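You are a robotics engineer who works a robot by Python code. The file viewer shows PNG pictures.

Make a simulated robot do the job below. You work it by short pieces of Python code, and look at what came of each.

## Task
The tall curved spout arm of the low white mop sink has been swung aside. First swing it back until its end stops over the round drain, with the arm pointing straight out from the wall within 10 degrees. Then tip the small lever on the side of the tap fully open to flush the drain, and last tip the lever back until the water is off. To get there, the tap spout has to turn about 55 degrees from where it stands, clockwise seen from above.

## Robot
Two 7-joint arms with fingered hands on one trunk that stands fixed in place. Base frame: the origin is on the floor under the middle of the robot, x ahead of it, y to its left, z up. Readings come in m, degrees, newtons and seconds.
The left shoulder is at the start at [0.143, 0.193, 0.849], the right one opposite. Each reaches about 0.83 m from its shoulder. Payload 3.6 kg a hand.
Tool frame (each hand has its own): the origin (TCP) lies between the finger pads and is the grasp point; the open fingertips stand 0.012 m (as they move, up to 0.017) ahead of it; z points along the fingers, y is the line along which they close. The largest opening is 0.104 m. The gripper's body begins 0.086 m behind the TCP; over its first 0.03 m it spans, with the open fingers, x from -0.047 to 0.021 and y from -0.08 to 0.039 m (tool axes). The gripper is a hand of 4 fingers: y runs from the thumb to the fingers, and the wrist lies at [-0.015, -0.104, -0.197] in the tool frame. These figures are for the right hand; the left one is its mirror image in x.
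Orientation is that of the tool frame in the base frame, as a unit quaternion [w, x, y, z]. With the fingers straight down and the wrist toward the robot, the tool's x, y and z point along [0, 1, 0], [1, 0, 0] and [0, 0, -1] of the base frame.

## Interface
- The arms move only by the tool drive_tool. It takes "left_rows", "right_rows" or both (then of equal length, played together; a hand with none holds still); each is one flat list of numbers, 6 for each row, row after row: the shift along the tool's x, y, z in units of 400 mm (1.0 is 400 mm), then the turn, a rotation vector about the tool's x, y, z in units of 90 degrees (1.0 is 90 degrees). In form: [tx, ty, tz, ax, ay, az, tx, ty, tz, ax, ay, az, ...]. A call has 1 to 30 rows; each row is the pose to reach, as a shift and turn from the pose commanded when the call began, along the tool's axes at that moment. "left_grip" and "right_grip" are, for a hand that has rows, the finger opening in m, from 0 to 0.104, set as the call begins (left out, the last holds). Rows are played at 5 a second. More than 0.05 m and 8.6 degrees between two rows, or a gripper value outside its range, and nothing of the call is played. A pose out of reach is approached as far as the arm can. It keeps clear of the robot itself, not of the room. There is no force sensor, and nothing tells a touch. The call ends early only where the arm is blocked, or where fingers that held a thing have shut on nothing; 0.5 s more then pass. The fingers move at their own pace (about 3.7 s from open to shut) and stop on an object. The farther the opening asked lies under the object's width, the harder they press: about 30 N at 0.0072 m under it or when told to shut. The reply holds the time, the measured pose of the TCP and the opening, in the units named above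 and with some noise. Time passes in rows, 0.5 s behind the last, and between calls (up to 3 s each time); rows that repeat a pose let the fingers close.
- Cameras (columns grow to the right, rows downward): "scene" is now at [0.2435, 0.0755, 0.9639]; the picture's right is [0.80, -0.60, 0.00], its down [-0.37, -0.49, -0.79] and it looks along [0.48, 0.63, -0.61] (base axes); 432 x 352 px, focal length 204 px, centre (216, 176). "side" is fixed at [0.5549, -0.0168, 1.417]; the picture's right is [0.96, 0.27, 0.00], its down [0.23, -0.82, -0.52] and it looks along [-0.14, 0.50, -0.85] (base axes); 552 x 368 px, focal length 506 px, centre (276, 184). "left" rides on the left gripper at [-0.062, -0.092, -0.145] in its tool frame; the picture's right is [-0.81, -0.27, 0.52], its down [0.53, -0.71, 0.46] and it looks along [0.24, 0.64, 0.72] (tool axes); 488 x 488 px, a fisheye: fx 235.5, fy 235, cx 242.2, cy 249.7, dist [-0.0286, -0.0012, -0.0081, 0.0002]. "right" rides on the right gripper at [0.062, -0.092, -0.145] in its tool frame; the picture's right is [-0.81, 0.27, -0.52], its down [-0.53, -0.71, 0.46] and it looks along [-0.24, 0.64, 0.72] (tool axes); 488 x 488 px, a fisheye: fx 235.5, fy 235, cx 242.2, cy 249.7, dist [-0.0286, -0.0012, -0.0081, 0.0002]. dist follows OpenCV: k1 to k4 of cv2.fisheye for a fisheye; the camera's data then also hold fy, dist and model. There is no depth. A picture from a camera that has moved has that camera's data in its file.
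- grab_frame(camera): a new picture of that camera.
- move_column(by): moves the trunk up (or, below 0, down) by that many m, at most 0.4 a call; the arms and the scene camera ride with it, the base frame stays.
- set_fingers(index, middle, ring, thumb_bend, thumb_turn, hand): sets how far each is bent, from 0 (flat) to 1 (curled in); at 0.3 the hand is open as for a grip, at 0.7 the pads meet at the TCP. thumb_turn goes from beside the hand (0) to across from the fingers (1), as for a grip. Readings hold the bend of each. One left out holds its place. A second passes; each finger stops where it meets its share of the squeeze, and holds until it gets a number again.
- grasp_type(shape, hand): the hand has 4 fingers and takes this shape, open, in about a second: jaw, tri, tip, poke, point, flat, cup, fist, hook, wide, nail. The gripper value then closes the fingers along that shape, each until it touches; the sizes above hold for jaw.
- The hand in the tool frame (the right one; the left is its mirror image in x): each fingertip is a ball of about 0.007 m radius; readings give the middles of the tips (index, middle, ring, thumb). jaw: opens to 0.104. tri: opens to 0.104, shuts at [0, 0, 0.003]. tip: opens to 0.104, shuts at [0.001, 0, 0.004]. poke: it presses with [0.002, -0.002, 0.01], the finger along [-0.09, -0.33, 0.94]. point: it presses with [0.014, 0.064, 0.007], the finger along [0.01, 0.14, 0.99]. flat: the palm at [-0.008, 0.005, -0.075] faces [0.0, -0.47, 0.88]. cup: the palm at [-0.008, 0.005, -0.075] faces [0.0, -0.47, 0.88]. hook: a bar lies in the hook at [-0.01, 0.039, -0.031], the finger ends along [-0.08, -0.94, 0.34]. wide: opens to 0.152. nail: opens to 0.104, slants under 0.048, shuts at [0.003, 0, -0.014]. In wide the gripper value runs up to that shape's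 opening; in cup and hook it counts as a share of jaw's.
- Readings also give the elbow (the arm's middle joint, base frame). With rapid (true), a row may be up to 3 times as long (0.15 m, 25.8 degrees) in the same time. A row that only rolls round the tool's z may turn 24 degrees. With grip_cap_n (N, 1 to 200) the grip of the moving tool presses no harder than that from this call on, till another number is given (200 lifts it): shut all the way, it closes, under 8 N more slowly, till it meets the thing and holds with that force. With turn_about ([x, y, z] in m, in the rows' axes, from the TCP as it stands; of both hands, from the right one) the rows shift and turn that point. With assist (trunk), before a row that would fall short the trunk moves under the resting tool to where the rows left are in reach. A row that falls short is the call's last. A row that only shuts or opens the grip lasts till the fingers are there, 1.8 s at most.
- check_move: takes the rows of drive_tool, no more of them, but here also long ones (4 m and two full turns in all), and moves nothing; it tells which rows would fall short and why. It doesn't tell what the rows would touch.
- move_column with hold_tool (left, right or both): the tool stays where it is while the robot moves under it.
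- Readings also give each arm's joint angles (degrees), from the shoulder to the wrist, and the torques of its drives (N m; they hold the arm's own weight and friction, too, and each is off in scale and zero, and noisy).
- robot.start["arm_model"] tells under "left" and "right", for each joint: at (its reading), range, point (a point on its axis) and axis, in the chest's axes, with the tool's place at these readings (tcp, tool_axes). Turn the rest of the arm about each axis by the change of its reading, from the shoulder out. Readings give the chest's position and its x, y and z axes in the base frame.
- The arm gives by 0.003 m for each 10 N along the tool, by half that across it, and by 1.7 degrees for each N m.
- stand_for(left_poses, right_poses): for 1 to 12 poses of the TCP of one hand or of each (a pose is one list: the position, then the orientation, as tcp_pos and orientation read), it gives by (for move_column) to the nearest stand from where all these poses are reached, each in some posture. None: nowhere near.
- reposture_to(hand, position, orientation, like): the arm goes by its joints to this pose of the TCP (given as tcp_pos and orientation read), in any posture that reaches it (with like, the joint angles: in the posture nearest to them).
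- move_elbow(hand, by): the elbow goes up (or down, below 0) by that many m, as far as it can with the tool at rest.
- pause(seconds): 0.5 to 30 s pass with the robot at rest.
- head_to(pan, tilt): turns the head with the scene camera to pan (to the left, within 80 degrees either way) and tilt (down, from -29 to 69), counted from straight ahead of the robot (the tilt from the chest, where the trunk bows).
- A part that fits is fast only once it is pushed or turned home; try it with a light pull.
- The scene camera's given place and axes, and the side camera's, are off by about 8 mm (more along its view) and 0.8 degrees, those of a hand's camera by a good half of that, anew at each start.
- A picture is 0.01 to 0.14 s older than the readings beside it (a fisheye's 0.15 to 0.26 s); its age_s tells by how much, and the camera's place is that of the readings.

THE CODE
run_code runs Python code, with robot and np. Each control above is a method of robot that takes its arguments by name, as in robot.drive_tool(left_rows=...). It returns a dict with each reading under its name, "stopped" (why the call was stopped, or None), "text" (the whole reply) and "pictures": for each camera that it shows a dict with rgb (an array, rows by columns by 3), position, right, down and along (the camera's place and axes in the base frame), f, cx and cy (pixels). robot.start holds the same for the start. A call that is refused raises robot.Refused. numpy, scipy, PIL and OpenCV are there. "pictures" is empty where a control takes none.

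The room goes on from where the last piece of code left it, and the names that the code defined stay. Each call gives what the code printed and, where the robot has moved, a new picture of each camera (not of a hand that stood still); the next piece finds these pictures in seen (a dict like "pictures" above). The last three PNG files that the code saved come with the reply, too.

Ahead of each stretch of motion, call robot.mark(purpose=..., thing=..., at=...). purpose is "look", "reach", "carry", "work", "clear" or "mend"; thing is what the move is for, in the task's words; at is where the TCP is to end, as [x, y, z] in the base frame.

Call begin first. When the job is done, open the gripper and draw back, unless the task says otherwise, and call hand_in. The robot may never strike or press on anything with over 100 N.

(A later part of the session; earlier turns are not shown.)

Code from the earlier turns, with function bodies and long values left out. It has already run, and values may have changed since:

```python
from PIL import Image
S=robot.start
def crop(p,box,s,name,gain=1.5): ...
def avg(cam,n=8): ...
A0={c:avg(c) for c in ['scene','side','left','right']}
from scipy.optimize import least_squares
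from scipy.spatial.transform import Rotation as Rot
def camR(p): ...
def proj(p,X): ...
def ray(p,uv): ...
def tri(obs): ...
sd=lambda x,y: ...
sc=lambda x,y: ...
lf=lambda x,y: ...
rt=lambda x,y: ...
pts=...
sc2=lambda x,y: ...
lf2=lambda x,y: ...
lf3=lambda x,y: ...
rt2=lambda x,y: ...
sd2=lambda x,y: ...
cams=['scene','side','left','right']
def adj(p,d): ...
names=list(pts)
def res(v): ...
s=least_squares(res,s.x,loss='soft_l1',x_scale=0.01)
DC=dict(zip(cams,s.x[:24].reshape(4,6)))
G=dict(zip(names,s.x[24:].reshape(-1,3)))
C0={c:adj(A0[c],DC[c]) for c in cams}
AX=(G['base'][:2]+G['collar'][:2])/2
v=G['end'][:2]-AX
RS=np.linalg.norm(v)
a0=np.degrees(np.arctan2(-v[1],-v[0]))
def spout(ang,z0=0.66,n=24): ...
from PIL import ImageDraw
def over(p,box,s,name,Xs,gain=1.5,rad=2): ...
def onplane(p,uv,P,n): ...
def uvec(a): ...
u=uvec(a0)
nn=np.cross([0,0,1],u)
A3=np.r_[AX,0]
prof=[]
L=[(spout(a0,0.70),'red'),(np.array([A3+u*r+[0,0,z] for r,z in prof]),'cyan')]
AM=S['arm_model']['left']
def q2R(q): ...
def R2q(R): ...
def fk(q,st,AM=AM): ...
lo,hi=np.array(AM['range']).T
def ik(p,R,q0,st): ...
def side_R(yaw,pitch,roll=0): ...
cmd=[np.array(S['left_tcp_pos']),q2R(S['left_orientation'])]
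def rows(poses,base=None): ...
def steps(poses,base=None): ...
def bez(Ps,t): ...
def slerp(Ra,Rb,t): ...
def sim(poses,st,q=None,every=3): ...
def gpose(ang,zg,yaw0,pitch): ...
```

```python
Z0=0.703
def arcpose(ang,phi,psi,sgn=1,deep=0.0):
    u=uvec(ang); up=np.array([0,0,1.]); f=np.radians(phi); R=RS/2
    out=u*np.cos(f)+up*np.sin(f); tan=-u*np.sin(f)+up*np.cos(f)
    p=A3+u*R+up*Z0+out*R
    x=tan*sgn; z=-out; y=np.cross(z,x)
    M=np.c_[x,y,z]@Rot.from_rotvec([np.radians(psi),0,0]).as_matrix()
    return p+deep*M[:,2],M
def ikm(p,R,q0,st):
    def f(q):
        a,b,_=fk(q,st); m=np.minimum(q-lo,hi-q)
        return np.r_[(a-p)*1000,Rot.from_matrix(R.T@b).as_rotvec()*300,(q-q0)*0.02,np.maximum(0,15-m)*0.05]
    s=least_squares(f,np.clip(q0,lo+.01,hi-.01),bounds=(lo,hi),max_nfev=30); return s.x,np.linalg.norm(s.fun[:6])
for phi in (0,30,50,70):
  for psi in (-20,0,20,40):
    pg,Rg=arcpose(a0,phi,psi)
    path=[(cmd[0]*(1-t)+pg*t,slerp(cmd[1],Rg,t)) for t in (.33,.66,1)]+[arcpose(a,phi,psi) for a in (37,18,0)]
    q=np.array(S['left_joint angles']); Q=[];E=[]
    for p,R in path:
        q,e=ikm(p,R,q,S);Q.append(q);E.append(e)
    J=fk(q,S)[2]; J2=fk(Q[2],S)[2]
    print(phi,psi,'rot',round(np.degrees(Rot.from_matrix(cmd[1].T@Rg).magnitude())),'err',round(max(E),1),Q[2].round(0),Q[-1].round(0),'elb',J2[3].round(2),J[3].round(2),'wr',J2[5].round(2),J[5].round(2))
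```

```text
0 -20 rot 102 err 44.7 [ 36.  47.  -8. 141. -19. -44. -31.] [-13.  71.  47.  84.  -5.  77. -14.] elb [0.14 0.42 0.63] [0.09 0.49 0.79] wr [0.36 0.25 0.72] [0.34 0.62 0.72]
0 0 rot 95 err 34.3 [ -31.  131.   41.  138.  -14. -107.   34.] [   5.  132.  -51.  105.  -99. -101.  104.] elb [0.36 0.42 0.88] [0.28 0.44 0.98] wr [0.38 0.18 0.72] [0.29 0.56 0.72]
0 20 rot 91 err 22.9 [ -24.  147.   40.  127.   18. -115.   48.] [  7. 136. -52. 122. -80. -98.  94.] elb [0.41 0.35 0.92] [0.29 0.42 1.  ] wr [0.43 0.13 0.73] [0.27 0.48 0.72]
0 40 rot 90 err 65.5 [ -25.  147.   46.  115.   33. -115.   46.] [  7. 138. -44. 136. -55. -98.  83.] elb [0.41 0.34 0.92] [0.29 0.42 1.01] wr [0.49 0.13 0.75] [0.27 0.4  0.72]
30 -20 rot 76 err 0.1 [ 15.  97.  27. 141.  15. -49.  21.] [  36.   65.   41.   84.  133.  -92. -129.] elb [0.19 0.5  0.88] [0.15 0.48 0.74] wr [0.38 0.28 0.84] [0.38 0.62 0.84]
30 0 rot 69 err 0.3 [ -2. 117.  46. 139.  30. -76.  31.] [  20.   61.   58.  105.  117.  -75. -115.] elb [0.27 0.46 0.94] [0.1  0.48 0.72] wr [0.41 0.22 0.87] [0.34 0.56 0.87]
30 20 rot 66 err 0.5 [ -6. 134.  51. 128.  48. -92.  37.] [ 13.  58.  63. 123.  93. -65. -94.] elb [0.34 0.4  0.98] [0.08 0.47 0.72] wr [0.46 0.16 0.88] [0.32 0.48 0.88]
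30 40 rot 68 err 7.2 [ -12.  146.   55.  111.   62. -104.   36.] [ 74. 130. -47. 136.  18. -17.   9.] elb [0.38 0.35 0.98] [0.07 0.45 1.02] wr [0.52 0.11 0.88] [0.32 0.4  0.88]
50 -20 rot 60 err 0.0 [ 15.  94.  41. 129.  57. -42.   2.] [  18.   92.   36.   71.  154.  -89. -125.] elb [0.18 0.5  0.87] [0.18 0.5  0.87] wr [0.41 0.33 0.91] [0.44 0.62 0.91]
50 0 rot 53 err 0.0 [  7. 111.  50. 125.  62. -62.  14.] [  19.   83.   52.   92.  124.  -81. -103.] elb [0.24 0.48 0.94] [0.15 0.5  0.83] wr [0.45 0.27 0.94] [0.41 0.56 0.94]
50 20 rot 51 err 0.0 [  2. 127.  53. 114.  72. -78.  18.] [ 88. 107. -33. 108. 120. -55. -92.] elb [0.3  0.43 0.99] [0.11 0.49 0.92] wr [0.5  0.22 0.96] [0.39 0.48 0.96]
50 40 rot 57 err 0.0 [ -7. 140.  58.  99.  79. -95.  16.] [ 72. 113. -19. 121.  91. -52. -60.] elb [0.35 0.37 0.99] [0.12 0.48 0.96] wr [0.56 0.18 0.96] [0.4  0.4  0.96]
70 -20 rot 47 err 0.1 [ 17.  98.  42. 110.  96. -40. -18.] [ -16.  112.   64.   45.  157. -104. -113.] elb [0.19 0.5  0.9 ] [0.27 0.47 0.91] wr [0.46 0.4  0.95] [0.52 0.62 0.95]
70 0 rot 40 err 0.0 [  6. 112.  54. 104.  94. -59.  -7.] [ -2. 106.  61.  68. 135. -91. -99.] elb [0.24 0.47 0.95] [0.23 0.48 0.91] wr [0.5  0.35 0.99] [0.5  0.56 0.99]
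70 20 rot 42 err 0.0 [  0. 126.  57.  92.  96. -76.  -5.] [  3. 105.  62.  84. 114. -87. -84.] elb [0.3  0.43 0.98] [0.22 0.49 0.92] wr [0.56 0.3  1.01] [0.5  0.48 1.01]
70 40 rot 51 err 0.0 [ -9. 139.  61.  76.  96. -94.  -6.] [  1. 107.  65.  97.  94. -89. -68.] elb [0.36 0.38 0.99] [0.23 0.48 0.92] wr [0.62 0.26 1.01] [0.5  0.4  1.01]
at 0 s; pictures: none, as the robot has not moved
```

```python
def handpts(w):
    h=w/2+0.007; L=[]
    for x,xk in ((-.006,-.012),(.011,.011),(.028,.036)):
        for a,b in (([x,h,.003],[xk*.6+x*.4,.028+h*.55,-.03]),([xk*.6+x*.4,.028+h*.55,-.03],[xk,.028,-.068])):
            L+=[(*bez([a,b],t),.009) for t in np.linspace(0,1,5)]
    L+=[(*bez([[0,-h,.003],[0,-.025-h*.5,-.045]],t),.010) for t in np.linspace(0,1,5)]
    L+=[(*bez([[0,-.025-h*.5,-.045],[0,-.04,-.10]],t),.017) for t in np.linspace(0,1,5)]
    for x in (-.004,.012,.028): L+=[(*bez([[x,.02,-.08],[x,-.05,-.125]],t),.021) for t in np.linspace(0,1,5)]
    L+=[(.015,-.07,-.152,.042),(.015,-.104,-.197,.06),(-.062,-.092,-.145,.025)]
    return np.array(L)
def clear(p,R,w,obst):
    H=handpts(w); X=p+H[:,:3]@R.T
    d=np.linalg.norm(X[:,None]-obst[None],axis=2).min(1)-H[:,3]-0.012
    return d.min(),(0.752-X[:,0]-H[:,3]).min(),(X[:,2]-H[:,3]-0.32).min()
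def dense(ang):
    s=spout(ang,Z0,30); return np.concatenate([np.linspace(a,b,4) for a,b in zip(s,s[1:])])
PHI,PSI=50,5
pg,Rg=arcpose(a0,PHI,PSI,deep=0.003)
ease=lambda t:t*t*(3-2*t)
ts=np.linspace(0,1,13)[1:]; ts=0.35*ts+0.65*ease(ts)
path=[(bez([cmd[0],cmd[0]+[0.07,-0.08,-0.02],pg-0.13*Rg[:,2],pg-0.05*Rg[:,2],pg],t),slerp(cmd[1],Rg,t*1.12)) for t in ts]
print(steps(path))
for p,R in path: print(p.round(3),np.round(clear(p,R,0.07,dense(a0)),3))
sw=[arcpose(a,PHI,PSI,deep=0.003) for a in np.linspace(a0,0,12)[1:]]
sim(path+sw,S)
print(robot.check_move(left_rows=rows(path+sw))['text'])
```

```text
(np.float64(0.04249056199203332), np.float64(6.339958896584009))
[0.401 0.419 0.901] [0.193 0.29  0.568]
[0.421 0.397 0.897] [0.167 0.27  0.563]
[0.446 0.369 0.891] [0.136 0.243 0.557]
[0.476 0.34  0.884] [0.105 0.213 0.55 ]
[0.506 0.313 0.874] [0.079 0.183 0.54 ]
[0.534 0.294 0.861] [0.06  0.155 0.528]
[0.556 0.284 0.846] [0.047 0.133 0.512]
[0.574 0.284 0.829] [0.038 0.117 0.494]
[0.585 0.29  0.813] [0.03  0.107 0.476]
[0.593 0.298 0.799] [0.024 0.101 0.461]
[0.597 0.306 0.788] [0.02  0.097 0.45 ]
[0.6   0.311 0.781] [0.02  0.094 0.443]
0 [0.401 0.419 0.901] [  38.   87.   67.  114.   96. -111.   20.] 0.0 elb [0.16 0.51 0.86] wr [0.3  0.43 1.1 ] cam [0.31 0.36 1.04]
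3 [0.476 0.34  0.884] [ 29. 101.  60. 121.  94. -92.  24.] 0.0 elb [0.18 0.49 0.92] wr [0.36 0.33 1.08] cam [0.37 0.27 1.01]
6 [0.556 0.284 0.846] [ 16. 117.  56. 122.  82. -76.  24.] 0.0 elb [0.24 0.46 0.98] wr [0.43 0.25 1.03] cam [0.43 0.21 0.95]
9 [0.593 0.298 0.799] [  9. 117.  51. 124.  67. -68.  16.] 0.0 elb [0.25 0.46 0.97] wr [0.45 0.25 0.97] cam [0.44 0.22 0.88]
12 [0.588 0.32  0.781] [  9. 109.  49. 125.  66. -64.   7.] 0.0 elb [0.23 0.48 0.94] wr [0.44 0.28 0.95] cam [0.43 0.26 0.86]
15 [0.558 0.353 0.781] [ 14.  92.  51. 125.  78. -62. -26.] 0.0 elb [0.17 0.5  0.87] wr [0.41 0.35 0.95] cam [0.39 0.33 0.86]
18 [0.537 0.393 0.781] [ 17.  81.  54. 117.  96. -67. -59.] 0.0 elb [0.15 0.5  0.82] wr [0.39 0.43 0.95] cam [0.37 0.42 0.86]
21 [0.528 0.436 0.781] [ 20.  80.  54. 102. 113. -76. -89.] 0.0 elb [0.14 0.5  0.81] wr [0.4  0.51 0.95] cam [0.38 0.5  0.86]
22 [0.527 0.451 0.781] [ 20.  82.  52.  96. 118. -79. -98.] 0.0 elb [0.15 0.5  0.82] wr [0.41 0.54 0.95] cam [0.38 0.53 0.86]
every row is in reach
left fingertips at the last pose, as now bent (base frame): [[0.527, 0.394, 0.771], [0.541, 0.393, 0.781], [0.552, 0.392, 0.795], [0.525, 0.51, 0.783]]
at 0 s; pictures: scene, side
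```

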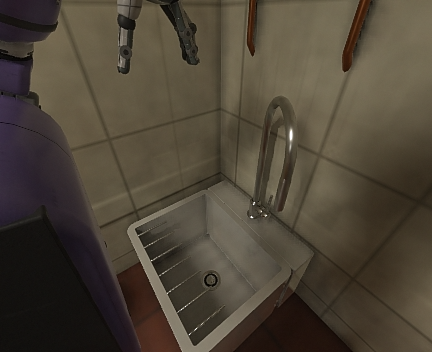

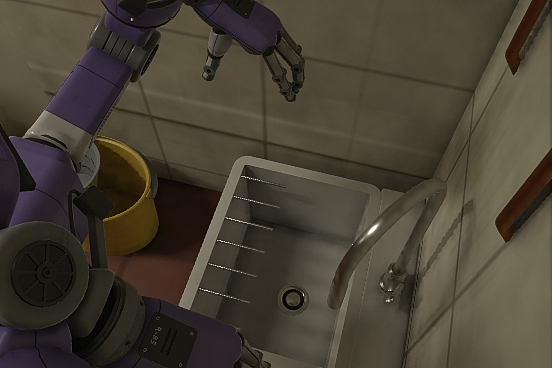

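```python
def go(poses,**kw):
    global cmd,last
    r=robot.drive_tool(left_rows=rows(poses),**kw); last=r
    p=np.array(r['left_tcp_pos']);R=q2R(r['left_orientation'])
    cmd=[np.array(poses[-1][0]),np.array(poses[-1][1])]
    print('stopped',r['stopped'],'t',r['clock'],'pos',p,'err mm',((p-cmd[0])*1000).round(1),'deg',np.degrees(Rot.from_matrix(cmd[1].T@R).as_rotvec()).round(2))
    for k in ('left_gripper_width','left_bend','left_fingertips','left_joint angles','left_joint torques','left_elbow','chest position'): print(k,r.get(k))
    return r
robot.mark(purpose='reach',thing='spout arm',at=[float(x) for x in pg])
r=go(path,left_grip=0.06)
print(r['text'])
```

```text
stopped None t 2.9 pos [0.6007 0.313  0.7821] err mm [0.7 2.1 1. ] deg [ 0.02 -0.11 -0.04]
left_gripper_width 0.0604
left_bend [0.47, 0.47, 0.47, 0.47, 1.0]
left_fingertips [[-0.0063, 0.0368, 0.0032], [0.011, 0.037, 0.0038], [0.0269, 0.0383, -0.0003], [0.0002, -0.0384, 0.0032]]
left_joint angles [9.3, 116.1, 47.1, 122.4, 64.7, -64.4, 15.7]
left_joint torques [9.78, 6.38, 5.42, -2.45, -0.71, 0.41, 0.03]
left_elbow [0.2533, 0.4656, 0.9633]
chest position [0.1299, -0.0007, 0.8642]
clock: 2.9
left_tcp_pos: [0.6007, 0.313, 0.7821]
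left_orientation: [-0.194, 0.825, 0.448, 0.283]
left_gripper_width: 0.0604
left_shape: jaw
left_bend: [0.47, 0.47, 0.47, 0.47, 1.0]
left_fingertips: [[-0.0063, 0.0368, 0.0032], [0.011, 0.037, 0.0038], [0.0269, 0.0383, -0.0003], [0.0002, -0.0384, 0.0032]]
left_joint angles: [9.3, 116.1, 47.1, 122.4, 64.7, -64.4, 15.7]
left_joint torques: [9.78, 6.38, 5.42, -2.45, -0.71, 0.41, 0.03]
left_elbow: [0.2533, 0.4656, 0.9633]
right_tcp_pos: [0.4601, 0.0701, 0.9046]
right_orientation: [0.0, 0.707, 0.707, -0.001]
right_gripper_width: 0.1036
right_shape: jaw
right_bend: [0.3, 0.3, 0.3, 0.3, 0.97]
right_fingertips: [[0.0058, 0.0584, 0.0032], [-0.0105, 0.0596, 0.0042], [-0.0281, 0.0589, -0.0003], [-0.0006, -0.0587, 0.0023]]
right_joint angles: [162.0, 7.7, -65.1, 104.9, -94.8, 115.2, -86.2]
right_joint torques: [13.57, 1.33, 4.93, -2.3, -0.57, 0.03, 0.09]
right_elbow: [0.4166, -0.2081, 0.9978]
left joints allow a turn about the tool's z of: [130.0, -100.0]
trunk travel left (down, up): [-0.09, 0.446]
chest position: [0.1299, -0.0007, 0.8642]
chest axes: [[0.699, 0.0, -0.7151], [0.0, 1.0, 0.0], [0.7151, 0.0, 0.699]]
head pan, tilt: [52.9, 37.8]
at 3 s; pictures: scene, left, side
```

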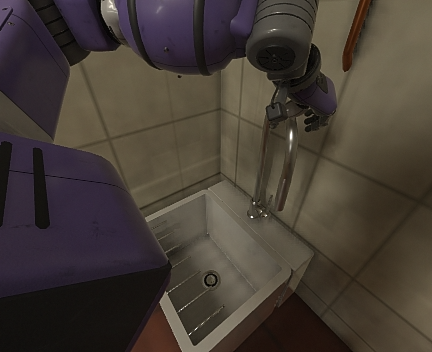

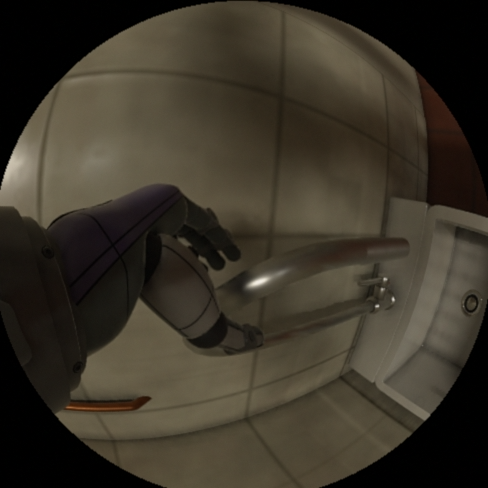

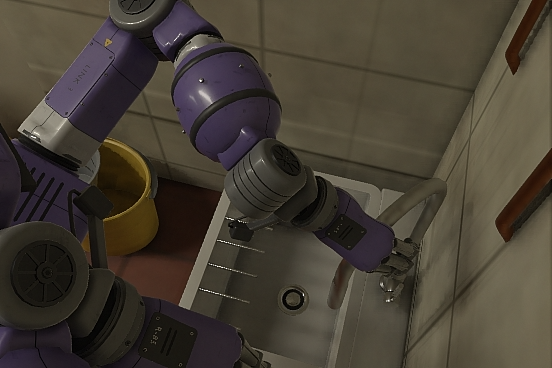

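```python
def snap(c,n=6): return adj(avg(c,n),DC[c])
def tips(r): return np.array(r['left_tcp_pos'])+np.array(r['left_fingertips'])@q2R(r['left_orientation']).T
L1=snap('left'); R1=snap('right')
L=[(spout(a0,Z0),'red'),(tips(last),'cyan'),(np.array([G['levtip'],G['drain'],G['base']]),'yellow')]
over(L1,(160,180,488,400),4,'a.png',L)
over(R1,(0,40,200,280),4,'b.png',L)
crop(L1,(345,262,405,322),16,'c.png',2)
```

```text
at 3 s; pictures: a.png, b.png, c.png
```

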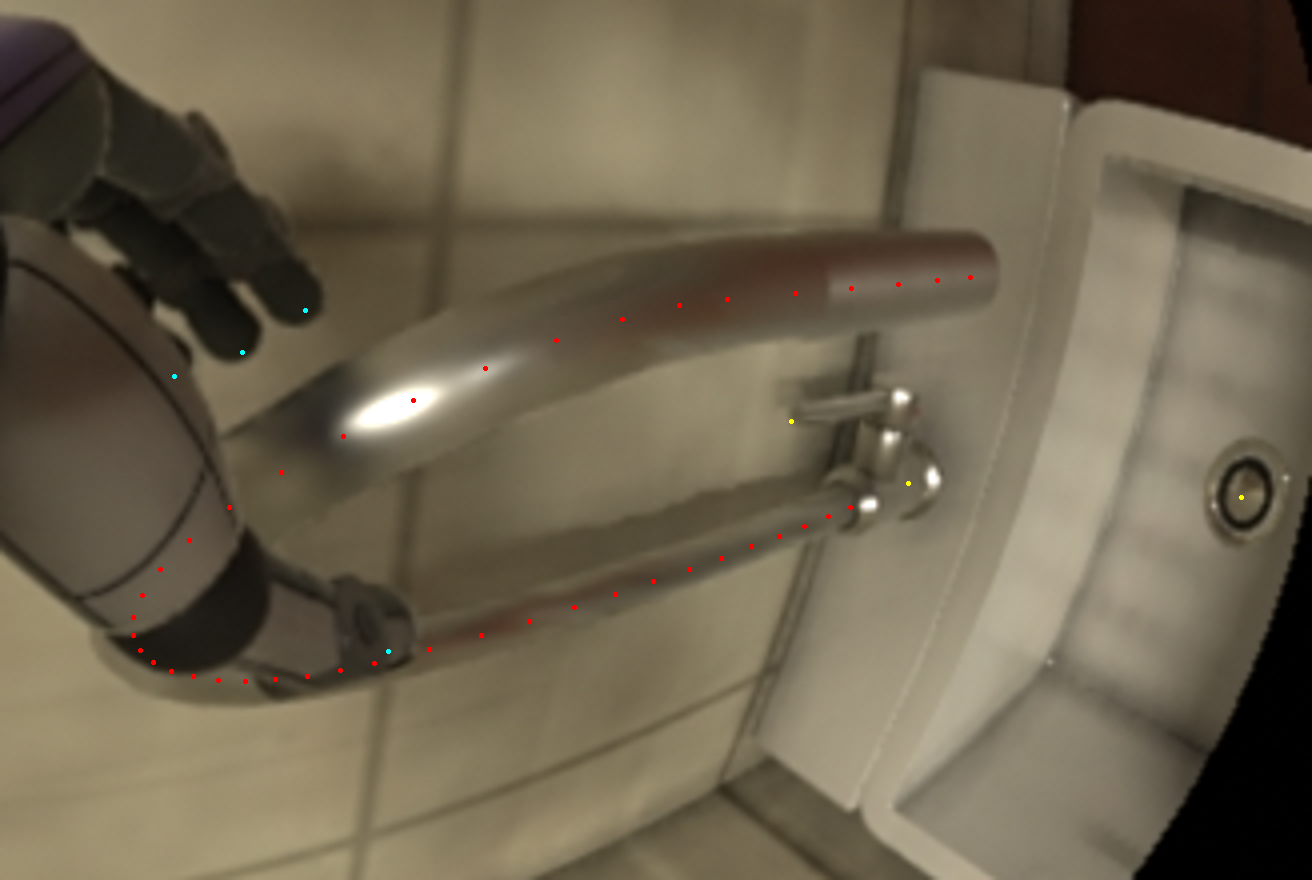

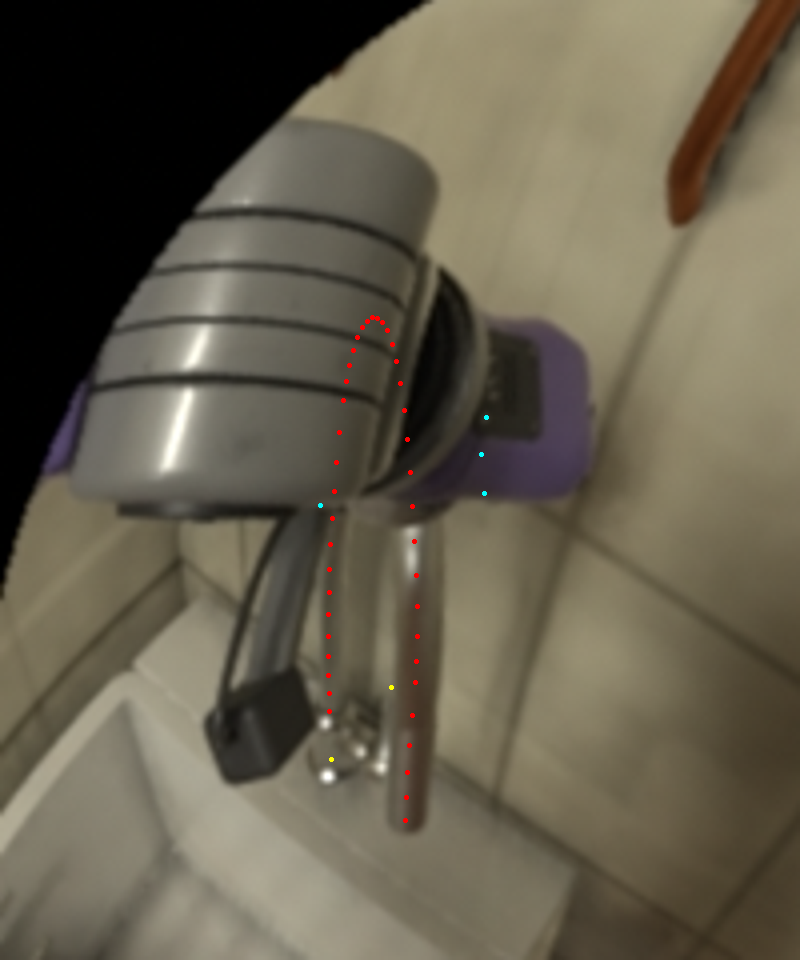

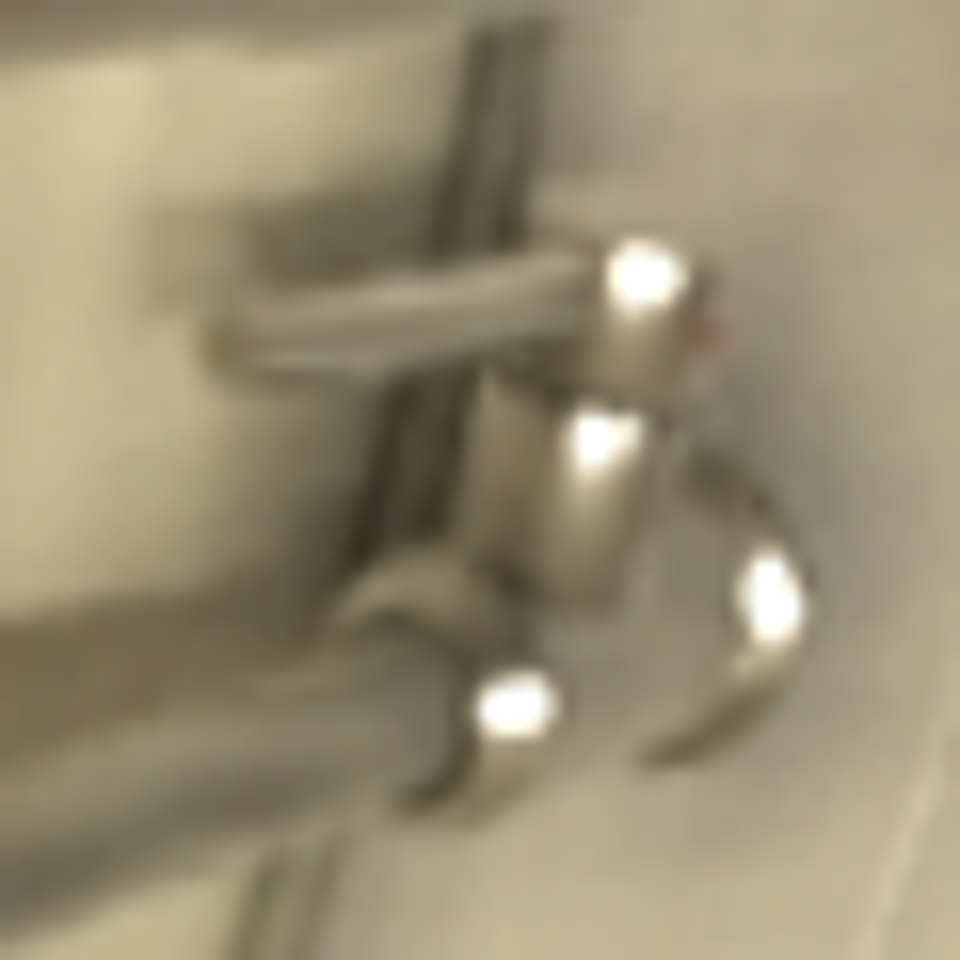

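```python
r=go([tuple(cmd)],left_grip=0.0,grip_cap_n=15)
```

```text
stopped None t 5.8 pos [0.6012 0.3131 0.7808] err mm [ 1.2  2.2 -0.3] deg [ 0.02 -0.11 -0.04]
left_gripper_width 0.009
left_bend [0.69, 0.69, 0.66, 0.61, 1.0]
left_fingertips [[-0.0063, 0.0073, 0.0053], [0.0108, 0.0087, 0.0045], [0.0281, 0.0135, -0.0003], [0.0005, -0.0194, 0.0033]]
left_joint angles [9.2, 116.0, 47.1, 122.5, 64.6, -64.3, 15.7]
left_joint torques [10.58, 6.99, 6.88, -2.11, -0.69, 0.68, 0.01]
left_elbow [0.2527, 0.4636, 0.9633]
chest position [0.1301, -0.0005, 0.8642]
at 6 s; pictures: scene, left, side
```

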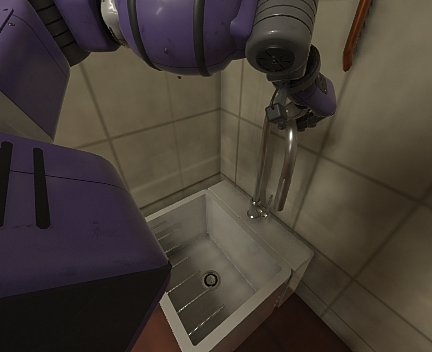

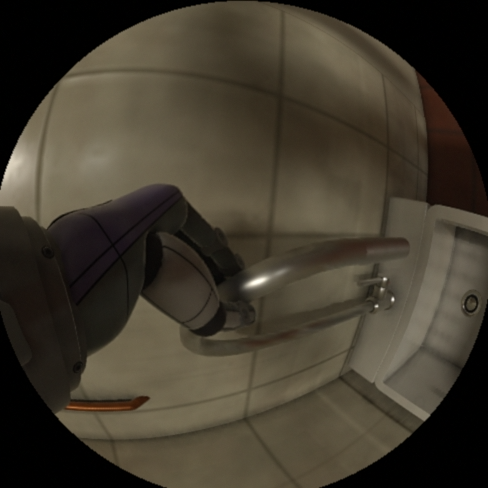

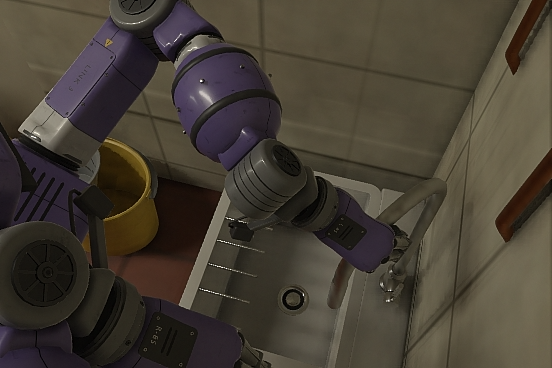

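```python
L2=snap('left'); S2=snap('side'); C2=snap('scene')
L=[(spout(a0,Z0),'red'),(tips(last),'cyan')]
over(L2,(160,200,340,370),6,'a.png',L,2)
over(S2,(320,170,460,320),6,'b.png',L,2)
over(C2,(250,70,350,170),8,'c.png',L,2)
```

```text
at 6 s; pictures: a.png, b.png, c.png
```

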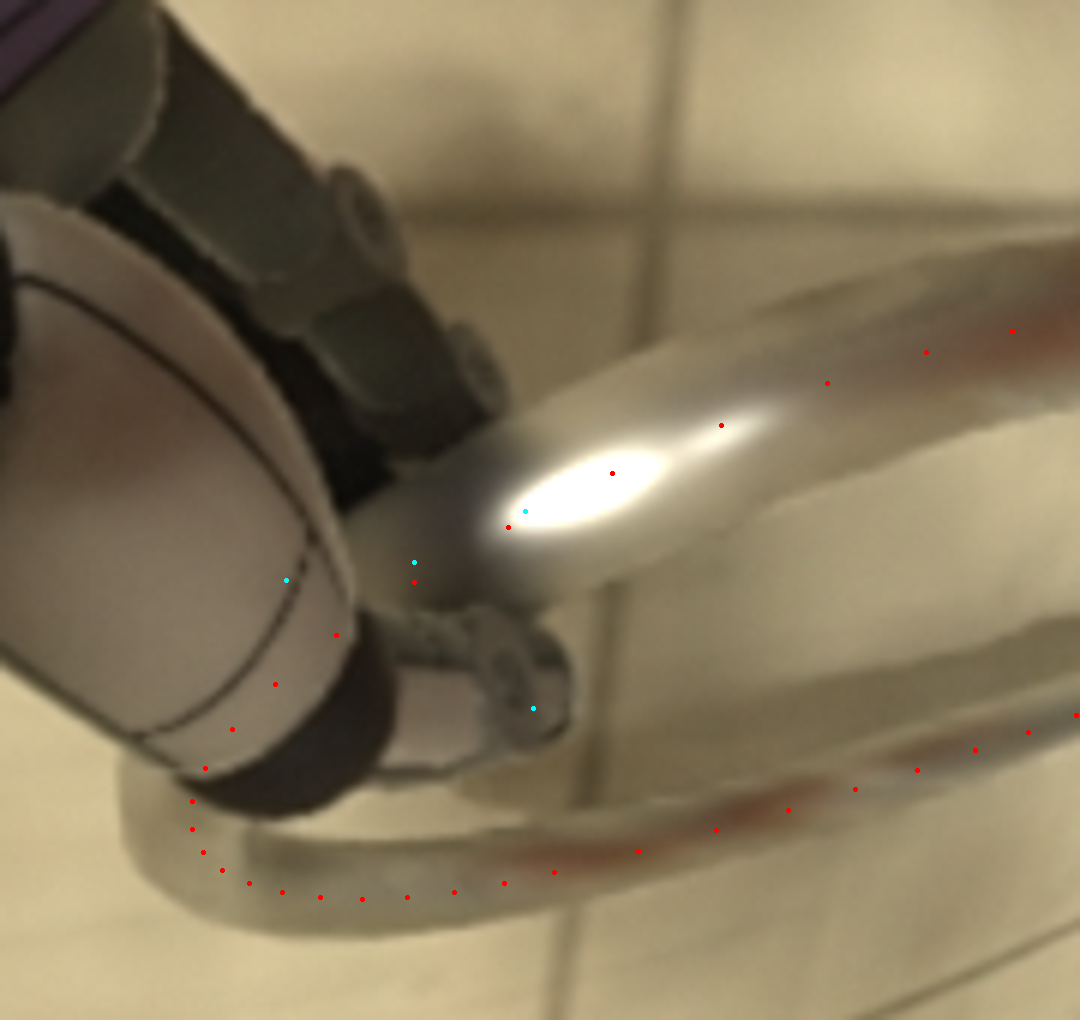

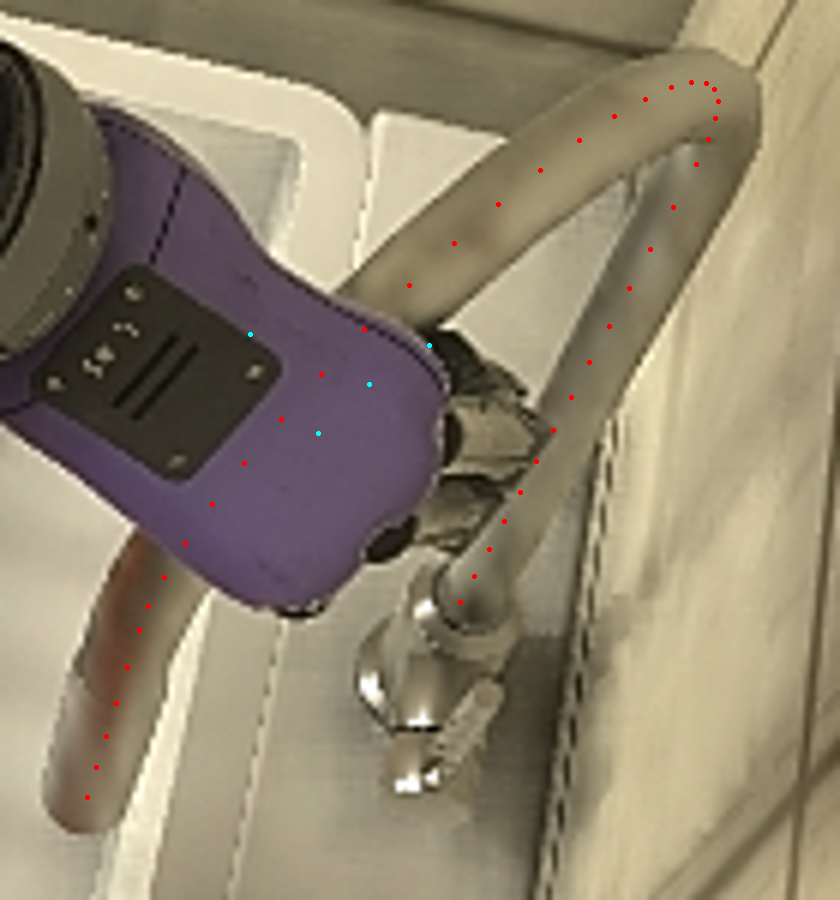

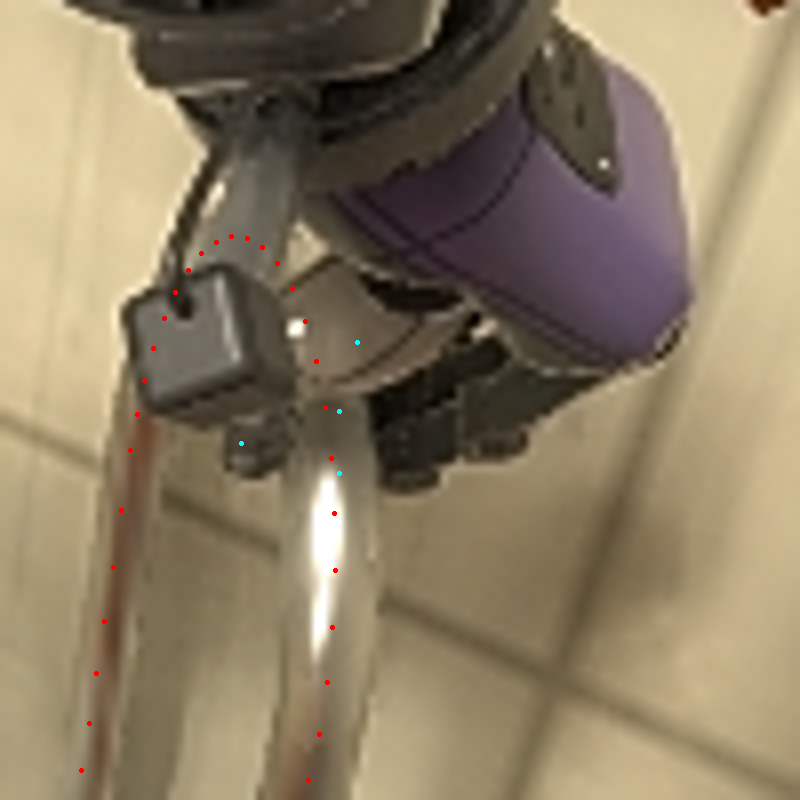

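```python
ts=np.linspace(0,1,15)[1:]; ts=0.4*ts+0.6*ease(ts)
sw=[arcpose(a0*(1-t)+0.5*t,PHI,PSI,deep=0.003) for t in ts]
print(steps(sw))
robot.mark(purpose='work',thing='spout arm',at=[float(x) for x in sw[-1][0]])
r=go(sw)
L3=snap('left'); S3=snap('side'); C3=snap('scene'); R3=snap('right')
L=[(spout(0,Z0),'red'),(tips(last),'cyan'),(np.array([[*(AX-[RS,0]),z] for z in np.linspace(.033,.57,12)]),'yellow')]
over(L3,(160,180,488,400),4,'a.png',L)
over(S3,(220,100,460,330),4,'b.png',L)
over(C3,(130,70,330,310),4,'c.png',L)
```

```text
(np.float64(0.015025021840330612), np.float64(5.049680430688165))
stopped None t 9.0 pos [0.5284 0.4497 0.7792] err mm [ 1.2  0.2 -1.9] deg [-0.13  0.45  0.18]
left_gripper_width 0.0079
left_bend [0.68, 0.69, 0.66, 0.62, 1.0]
left_fingertips [[-0.0043, 0.0069, 0.0049], [0.0106, 0.0077, 0.0046], [0.0281, 0.0135, -0.0003], [0.0011, -0.0196, 0.0035]]
left_joint angles [26.1, 80.3, 47.7, 96.5, 115.9, -80.3, -96.8]
left_joint torques [7.7, 13.69, 6.85, 0.94, 0.33, 0.73, 0.03]
left_elbow [0.152, 0.5019, 0.8114]
chest position [0.1301, -0.0007, 0.8642]
at 9 s; pictures: scene, left, side, a.png, b.png, c.png
```

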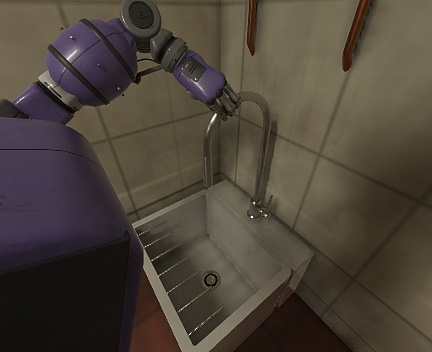

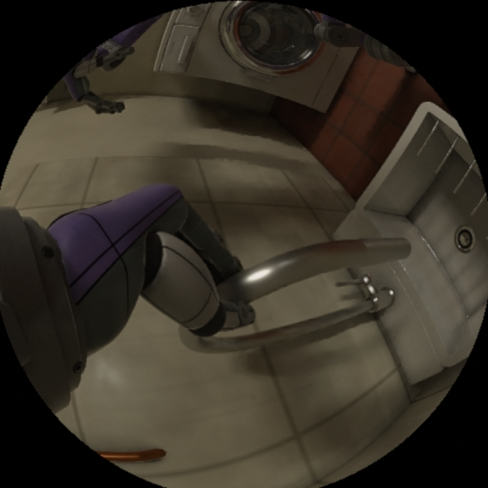

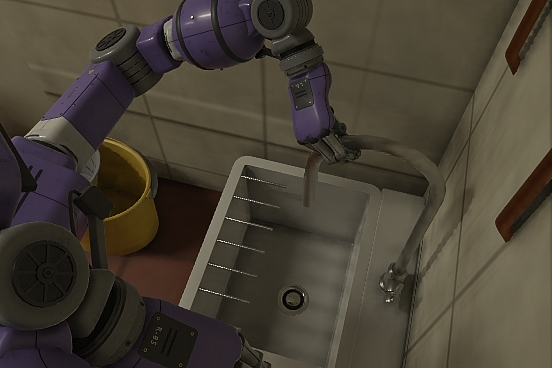

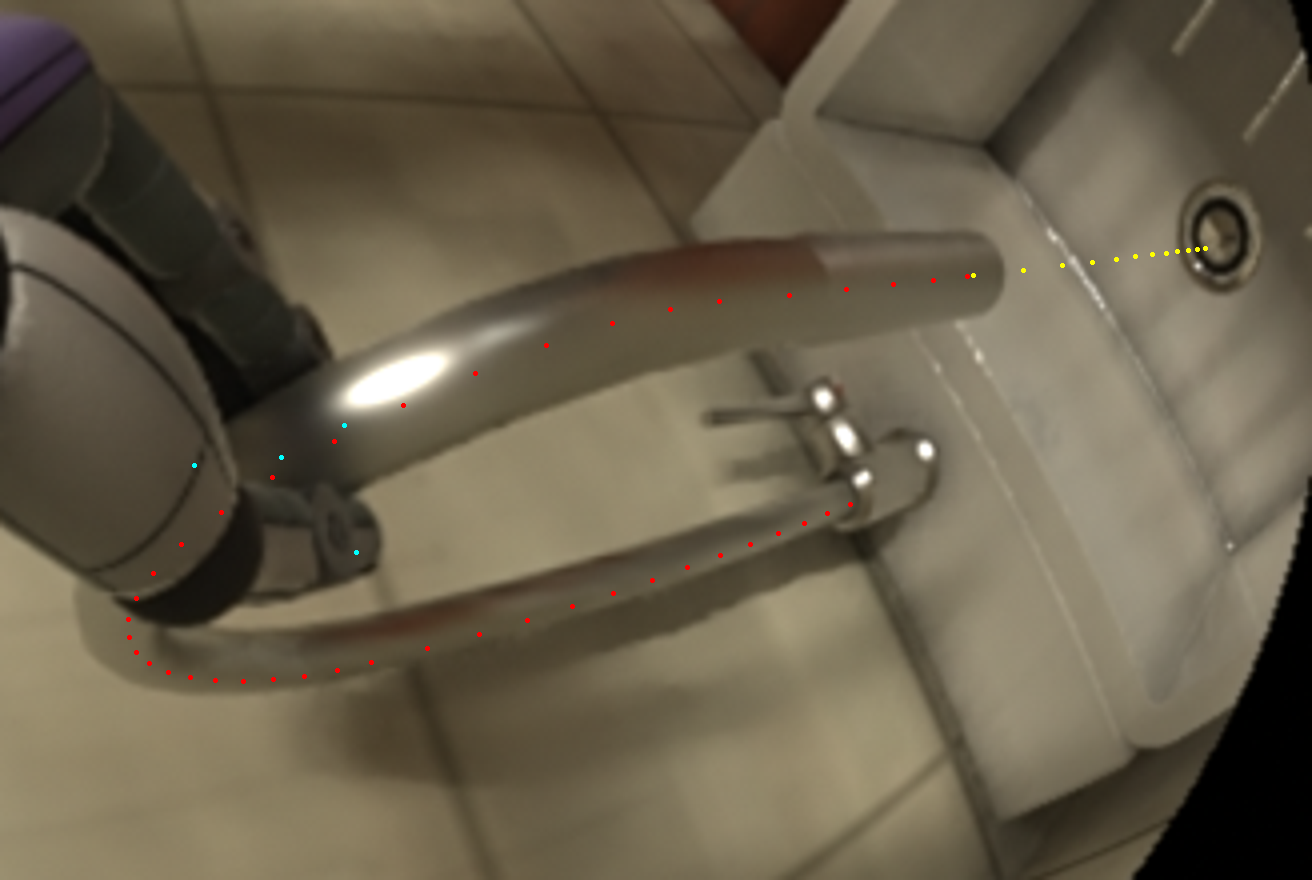

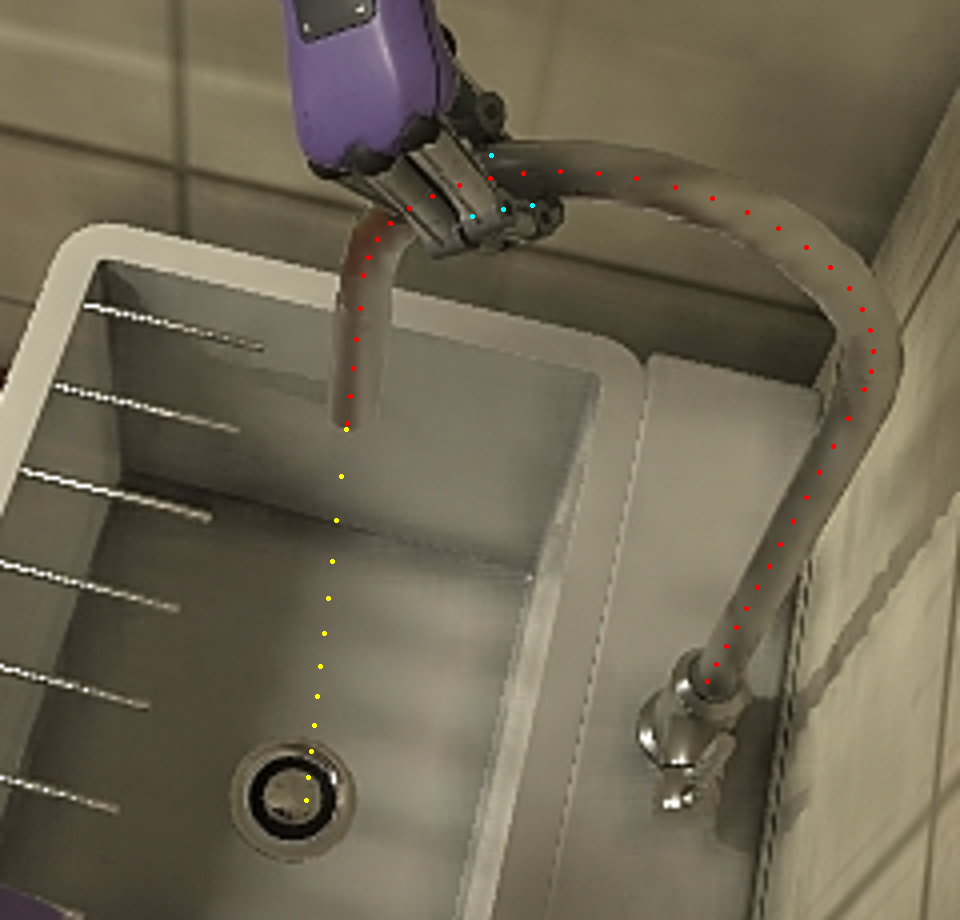

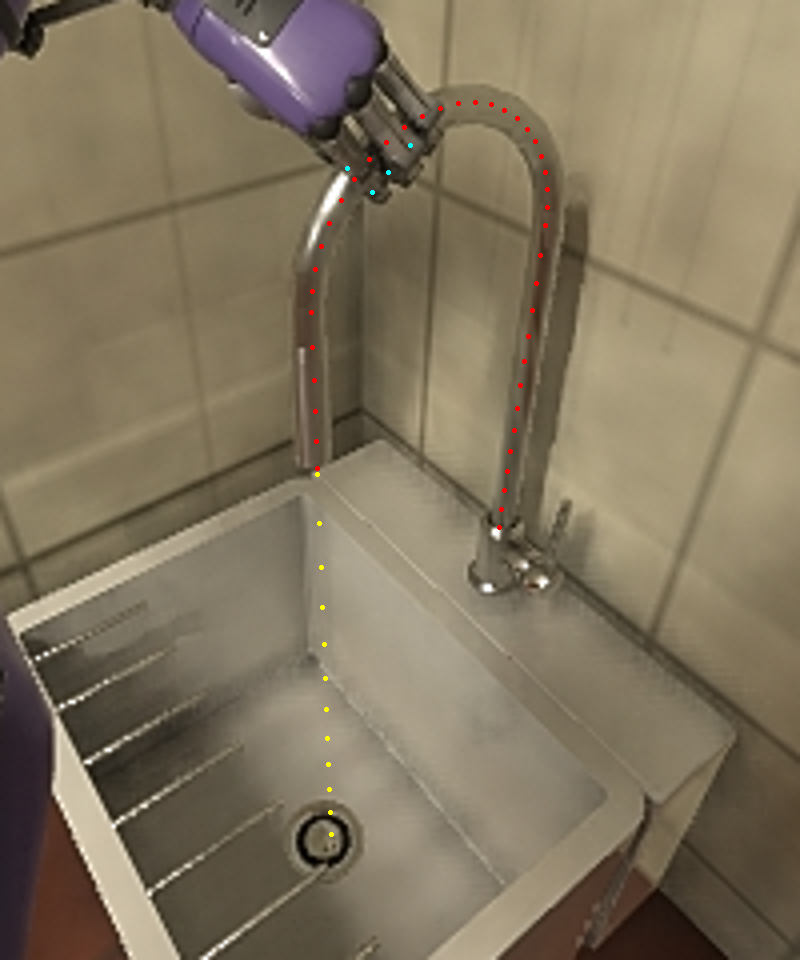

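```python
L3=snap('left',16); R3=snap('right',16); C3=snap('scene',16)
crop(L3,(328,260,400,320),14,'a.png',2)
crop(R3,(68,195,118,245),18,'b.png',2)
crop(C3,(240,188,285,228),22,'c.png',2)
```

```text
at 9 s; pictures: a.png, b.png, c.png
```

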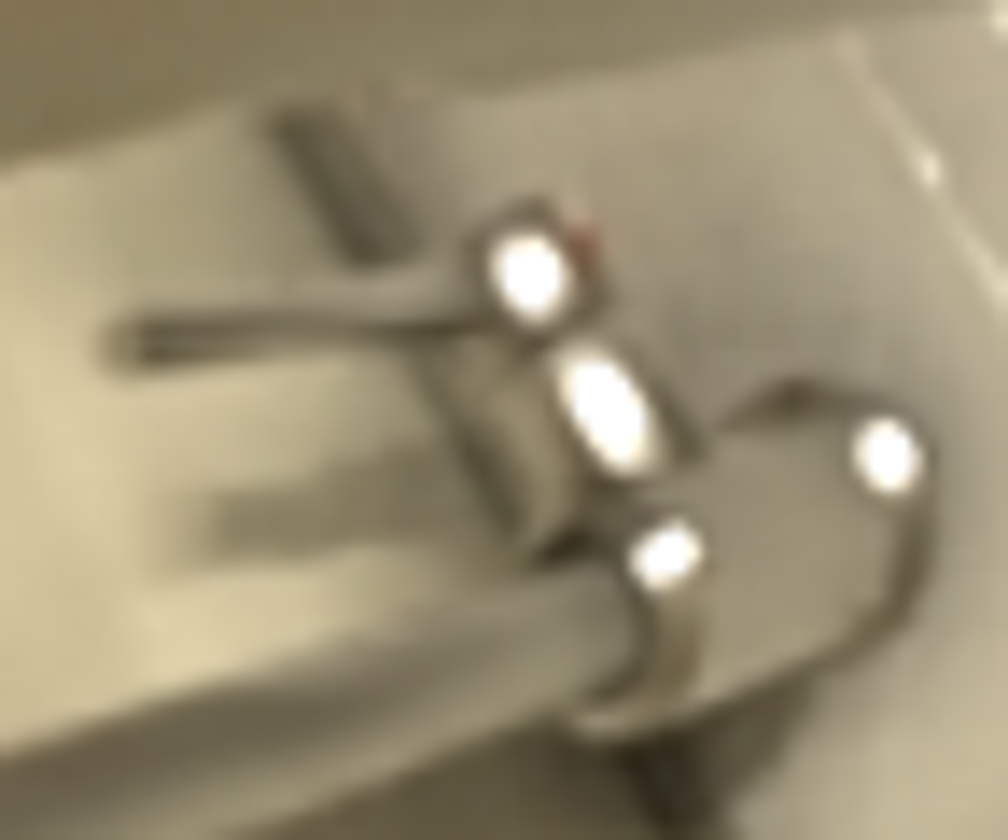

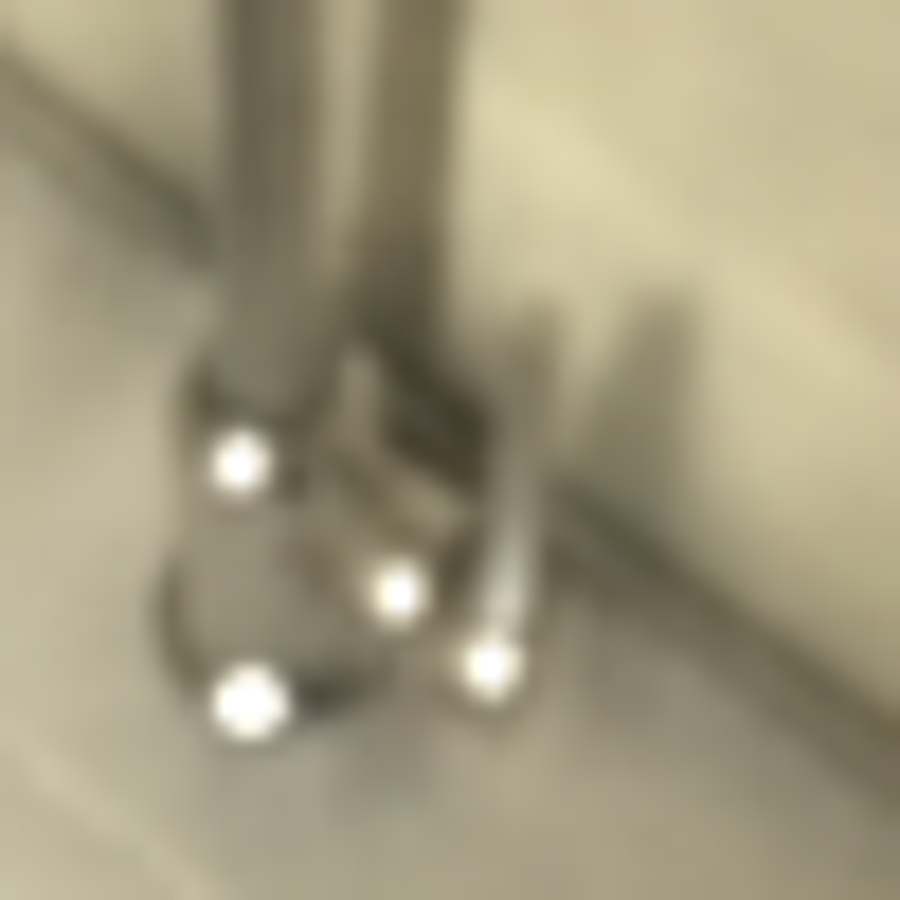

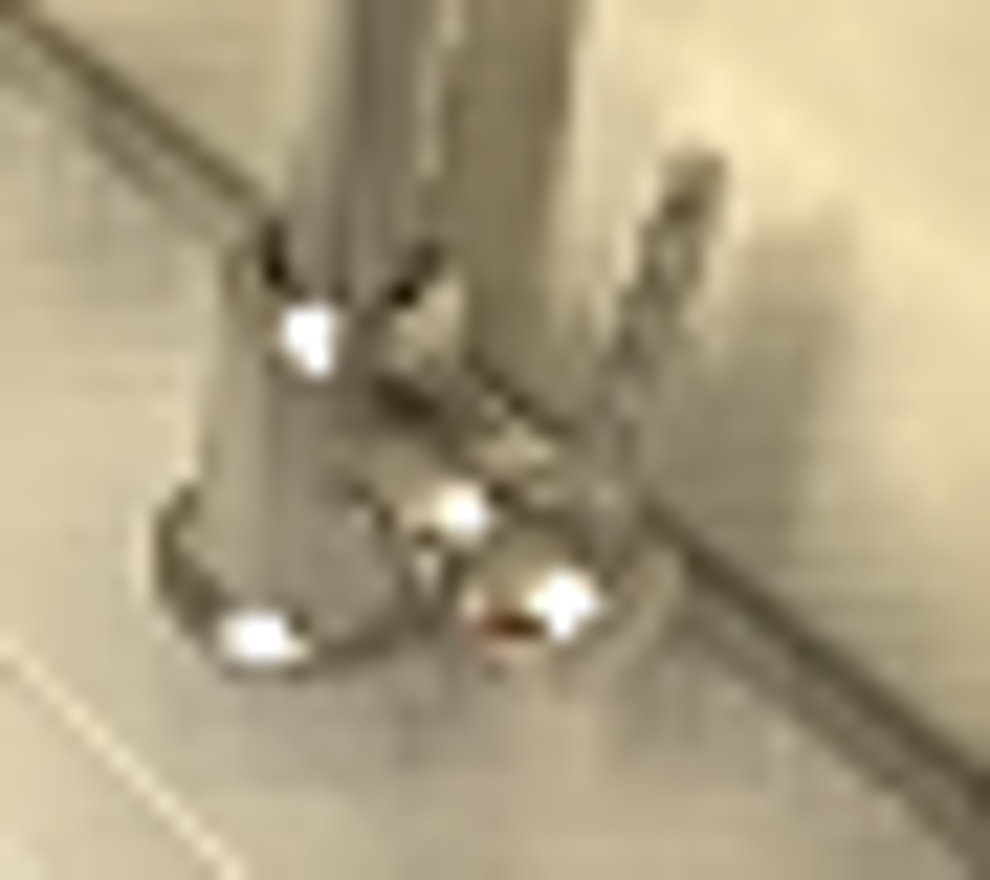

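```python
a=np.array
print('tip',tri([(L3,a((328+130/14,260+345/14))),(R3,a((68+533/18,195+320/18))),(C3,a((240+697/22,188+172/22))),(L1,a((345+235/16,262+345/16))),(C0['side'],a((365+588/16,250+548/16))),(C0['left'],a((275+425/16,230+215/16)))]))
print('foot',tri([(L3,a((328+480/14,260+295/14))),(R3,a((68+505/18,195+635/18))),(C3,a((240+600/22,188+545/22))),(L1,a((345+580/16,262+285/16))),(C0['side'],a((365+445/16,250+780/16)))]))
print('red',tri([(L3,a((328+582/14,260+243/14))),(C3,a((240+505/22,188+628/22))),(L1,a((345+705/16,262+335/16)))]))
print('collar',tri([(L3,a((328+600/14,260+635/14))),(R3,a((68+265/18,195+405/18))),(C3,a((240+345/22,188+275/22))),(L1,a((345+430/16,262+690/16))),(C0['side'],a((365+535/16,250+320/16)))]))
# hand camera check from all its views
obs=[(L1,G['drain'],(160+1246/4,180+492/4)),(L3,G['drain'],(160+1221/4,180+236/4)),(L3,G['inRB'],(160+818/4,180+117/4)),(L3,G['inLB'],(160+1158/4,180+705/4)),(L1,G['inRB'],(160+1105/4,180+157/4)),(L1,G['inLB'],(160+893/4,180+806/4))]
for p,X,uv in obs: print((proj(p,X)[0]-uv).round(1))
```

```text
tip (array([0.6964636 , 0.38206738, 0.47569436]), [array([-1.2,  2.7]), array([0.2, 0.4]), array([ 0. , -0.3]), array([-0.1,  1.1]), array([-1.6,  1.2]), array([0.9, 0.2])])
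foot (array([0.69657847, 0.38562155, 0.38283734]), [array([-1.1,  1.6]), array([ 0.2, -0.7]), array([-0.3,  0.5]), array([0.4, 0.3]), array([-1.6,  0.9])])
red (array([0.67753043, 0.38770784, 0.37407354]), [array([-1.1,  0.8]), array([-0.3,  0.4]), array([0.7, 0.2])])
collar (array([0.6984591 , 0.44801471, 0.39566053]), [array([-0.4,  0.4]), array([ 0.4, -0.5]), array([-0.1,  0.6]), array([-0.4,  1.1]), array([-0.9,  0.7])])
[-1.1  1.4]
[-2.2  1.1]
[-2.5  3.6]
[-0.2 -0.2]
[-0.   0.2]
[-0.5  0.8]
at 9 s; pictures: none, as the robot has not moved
```

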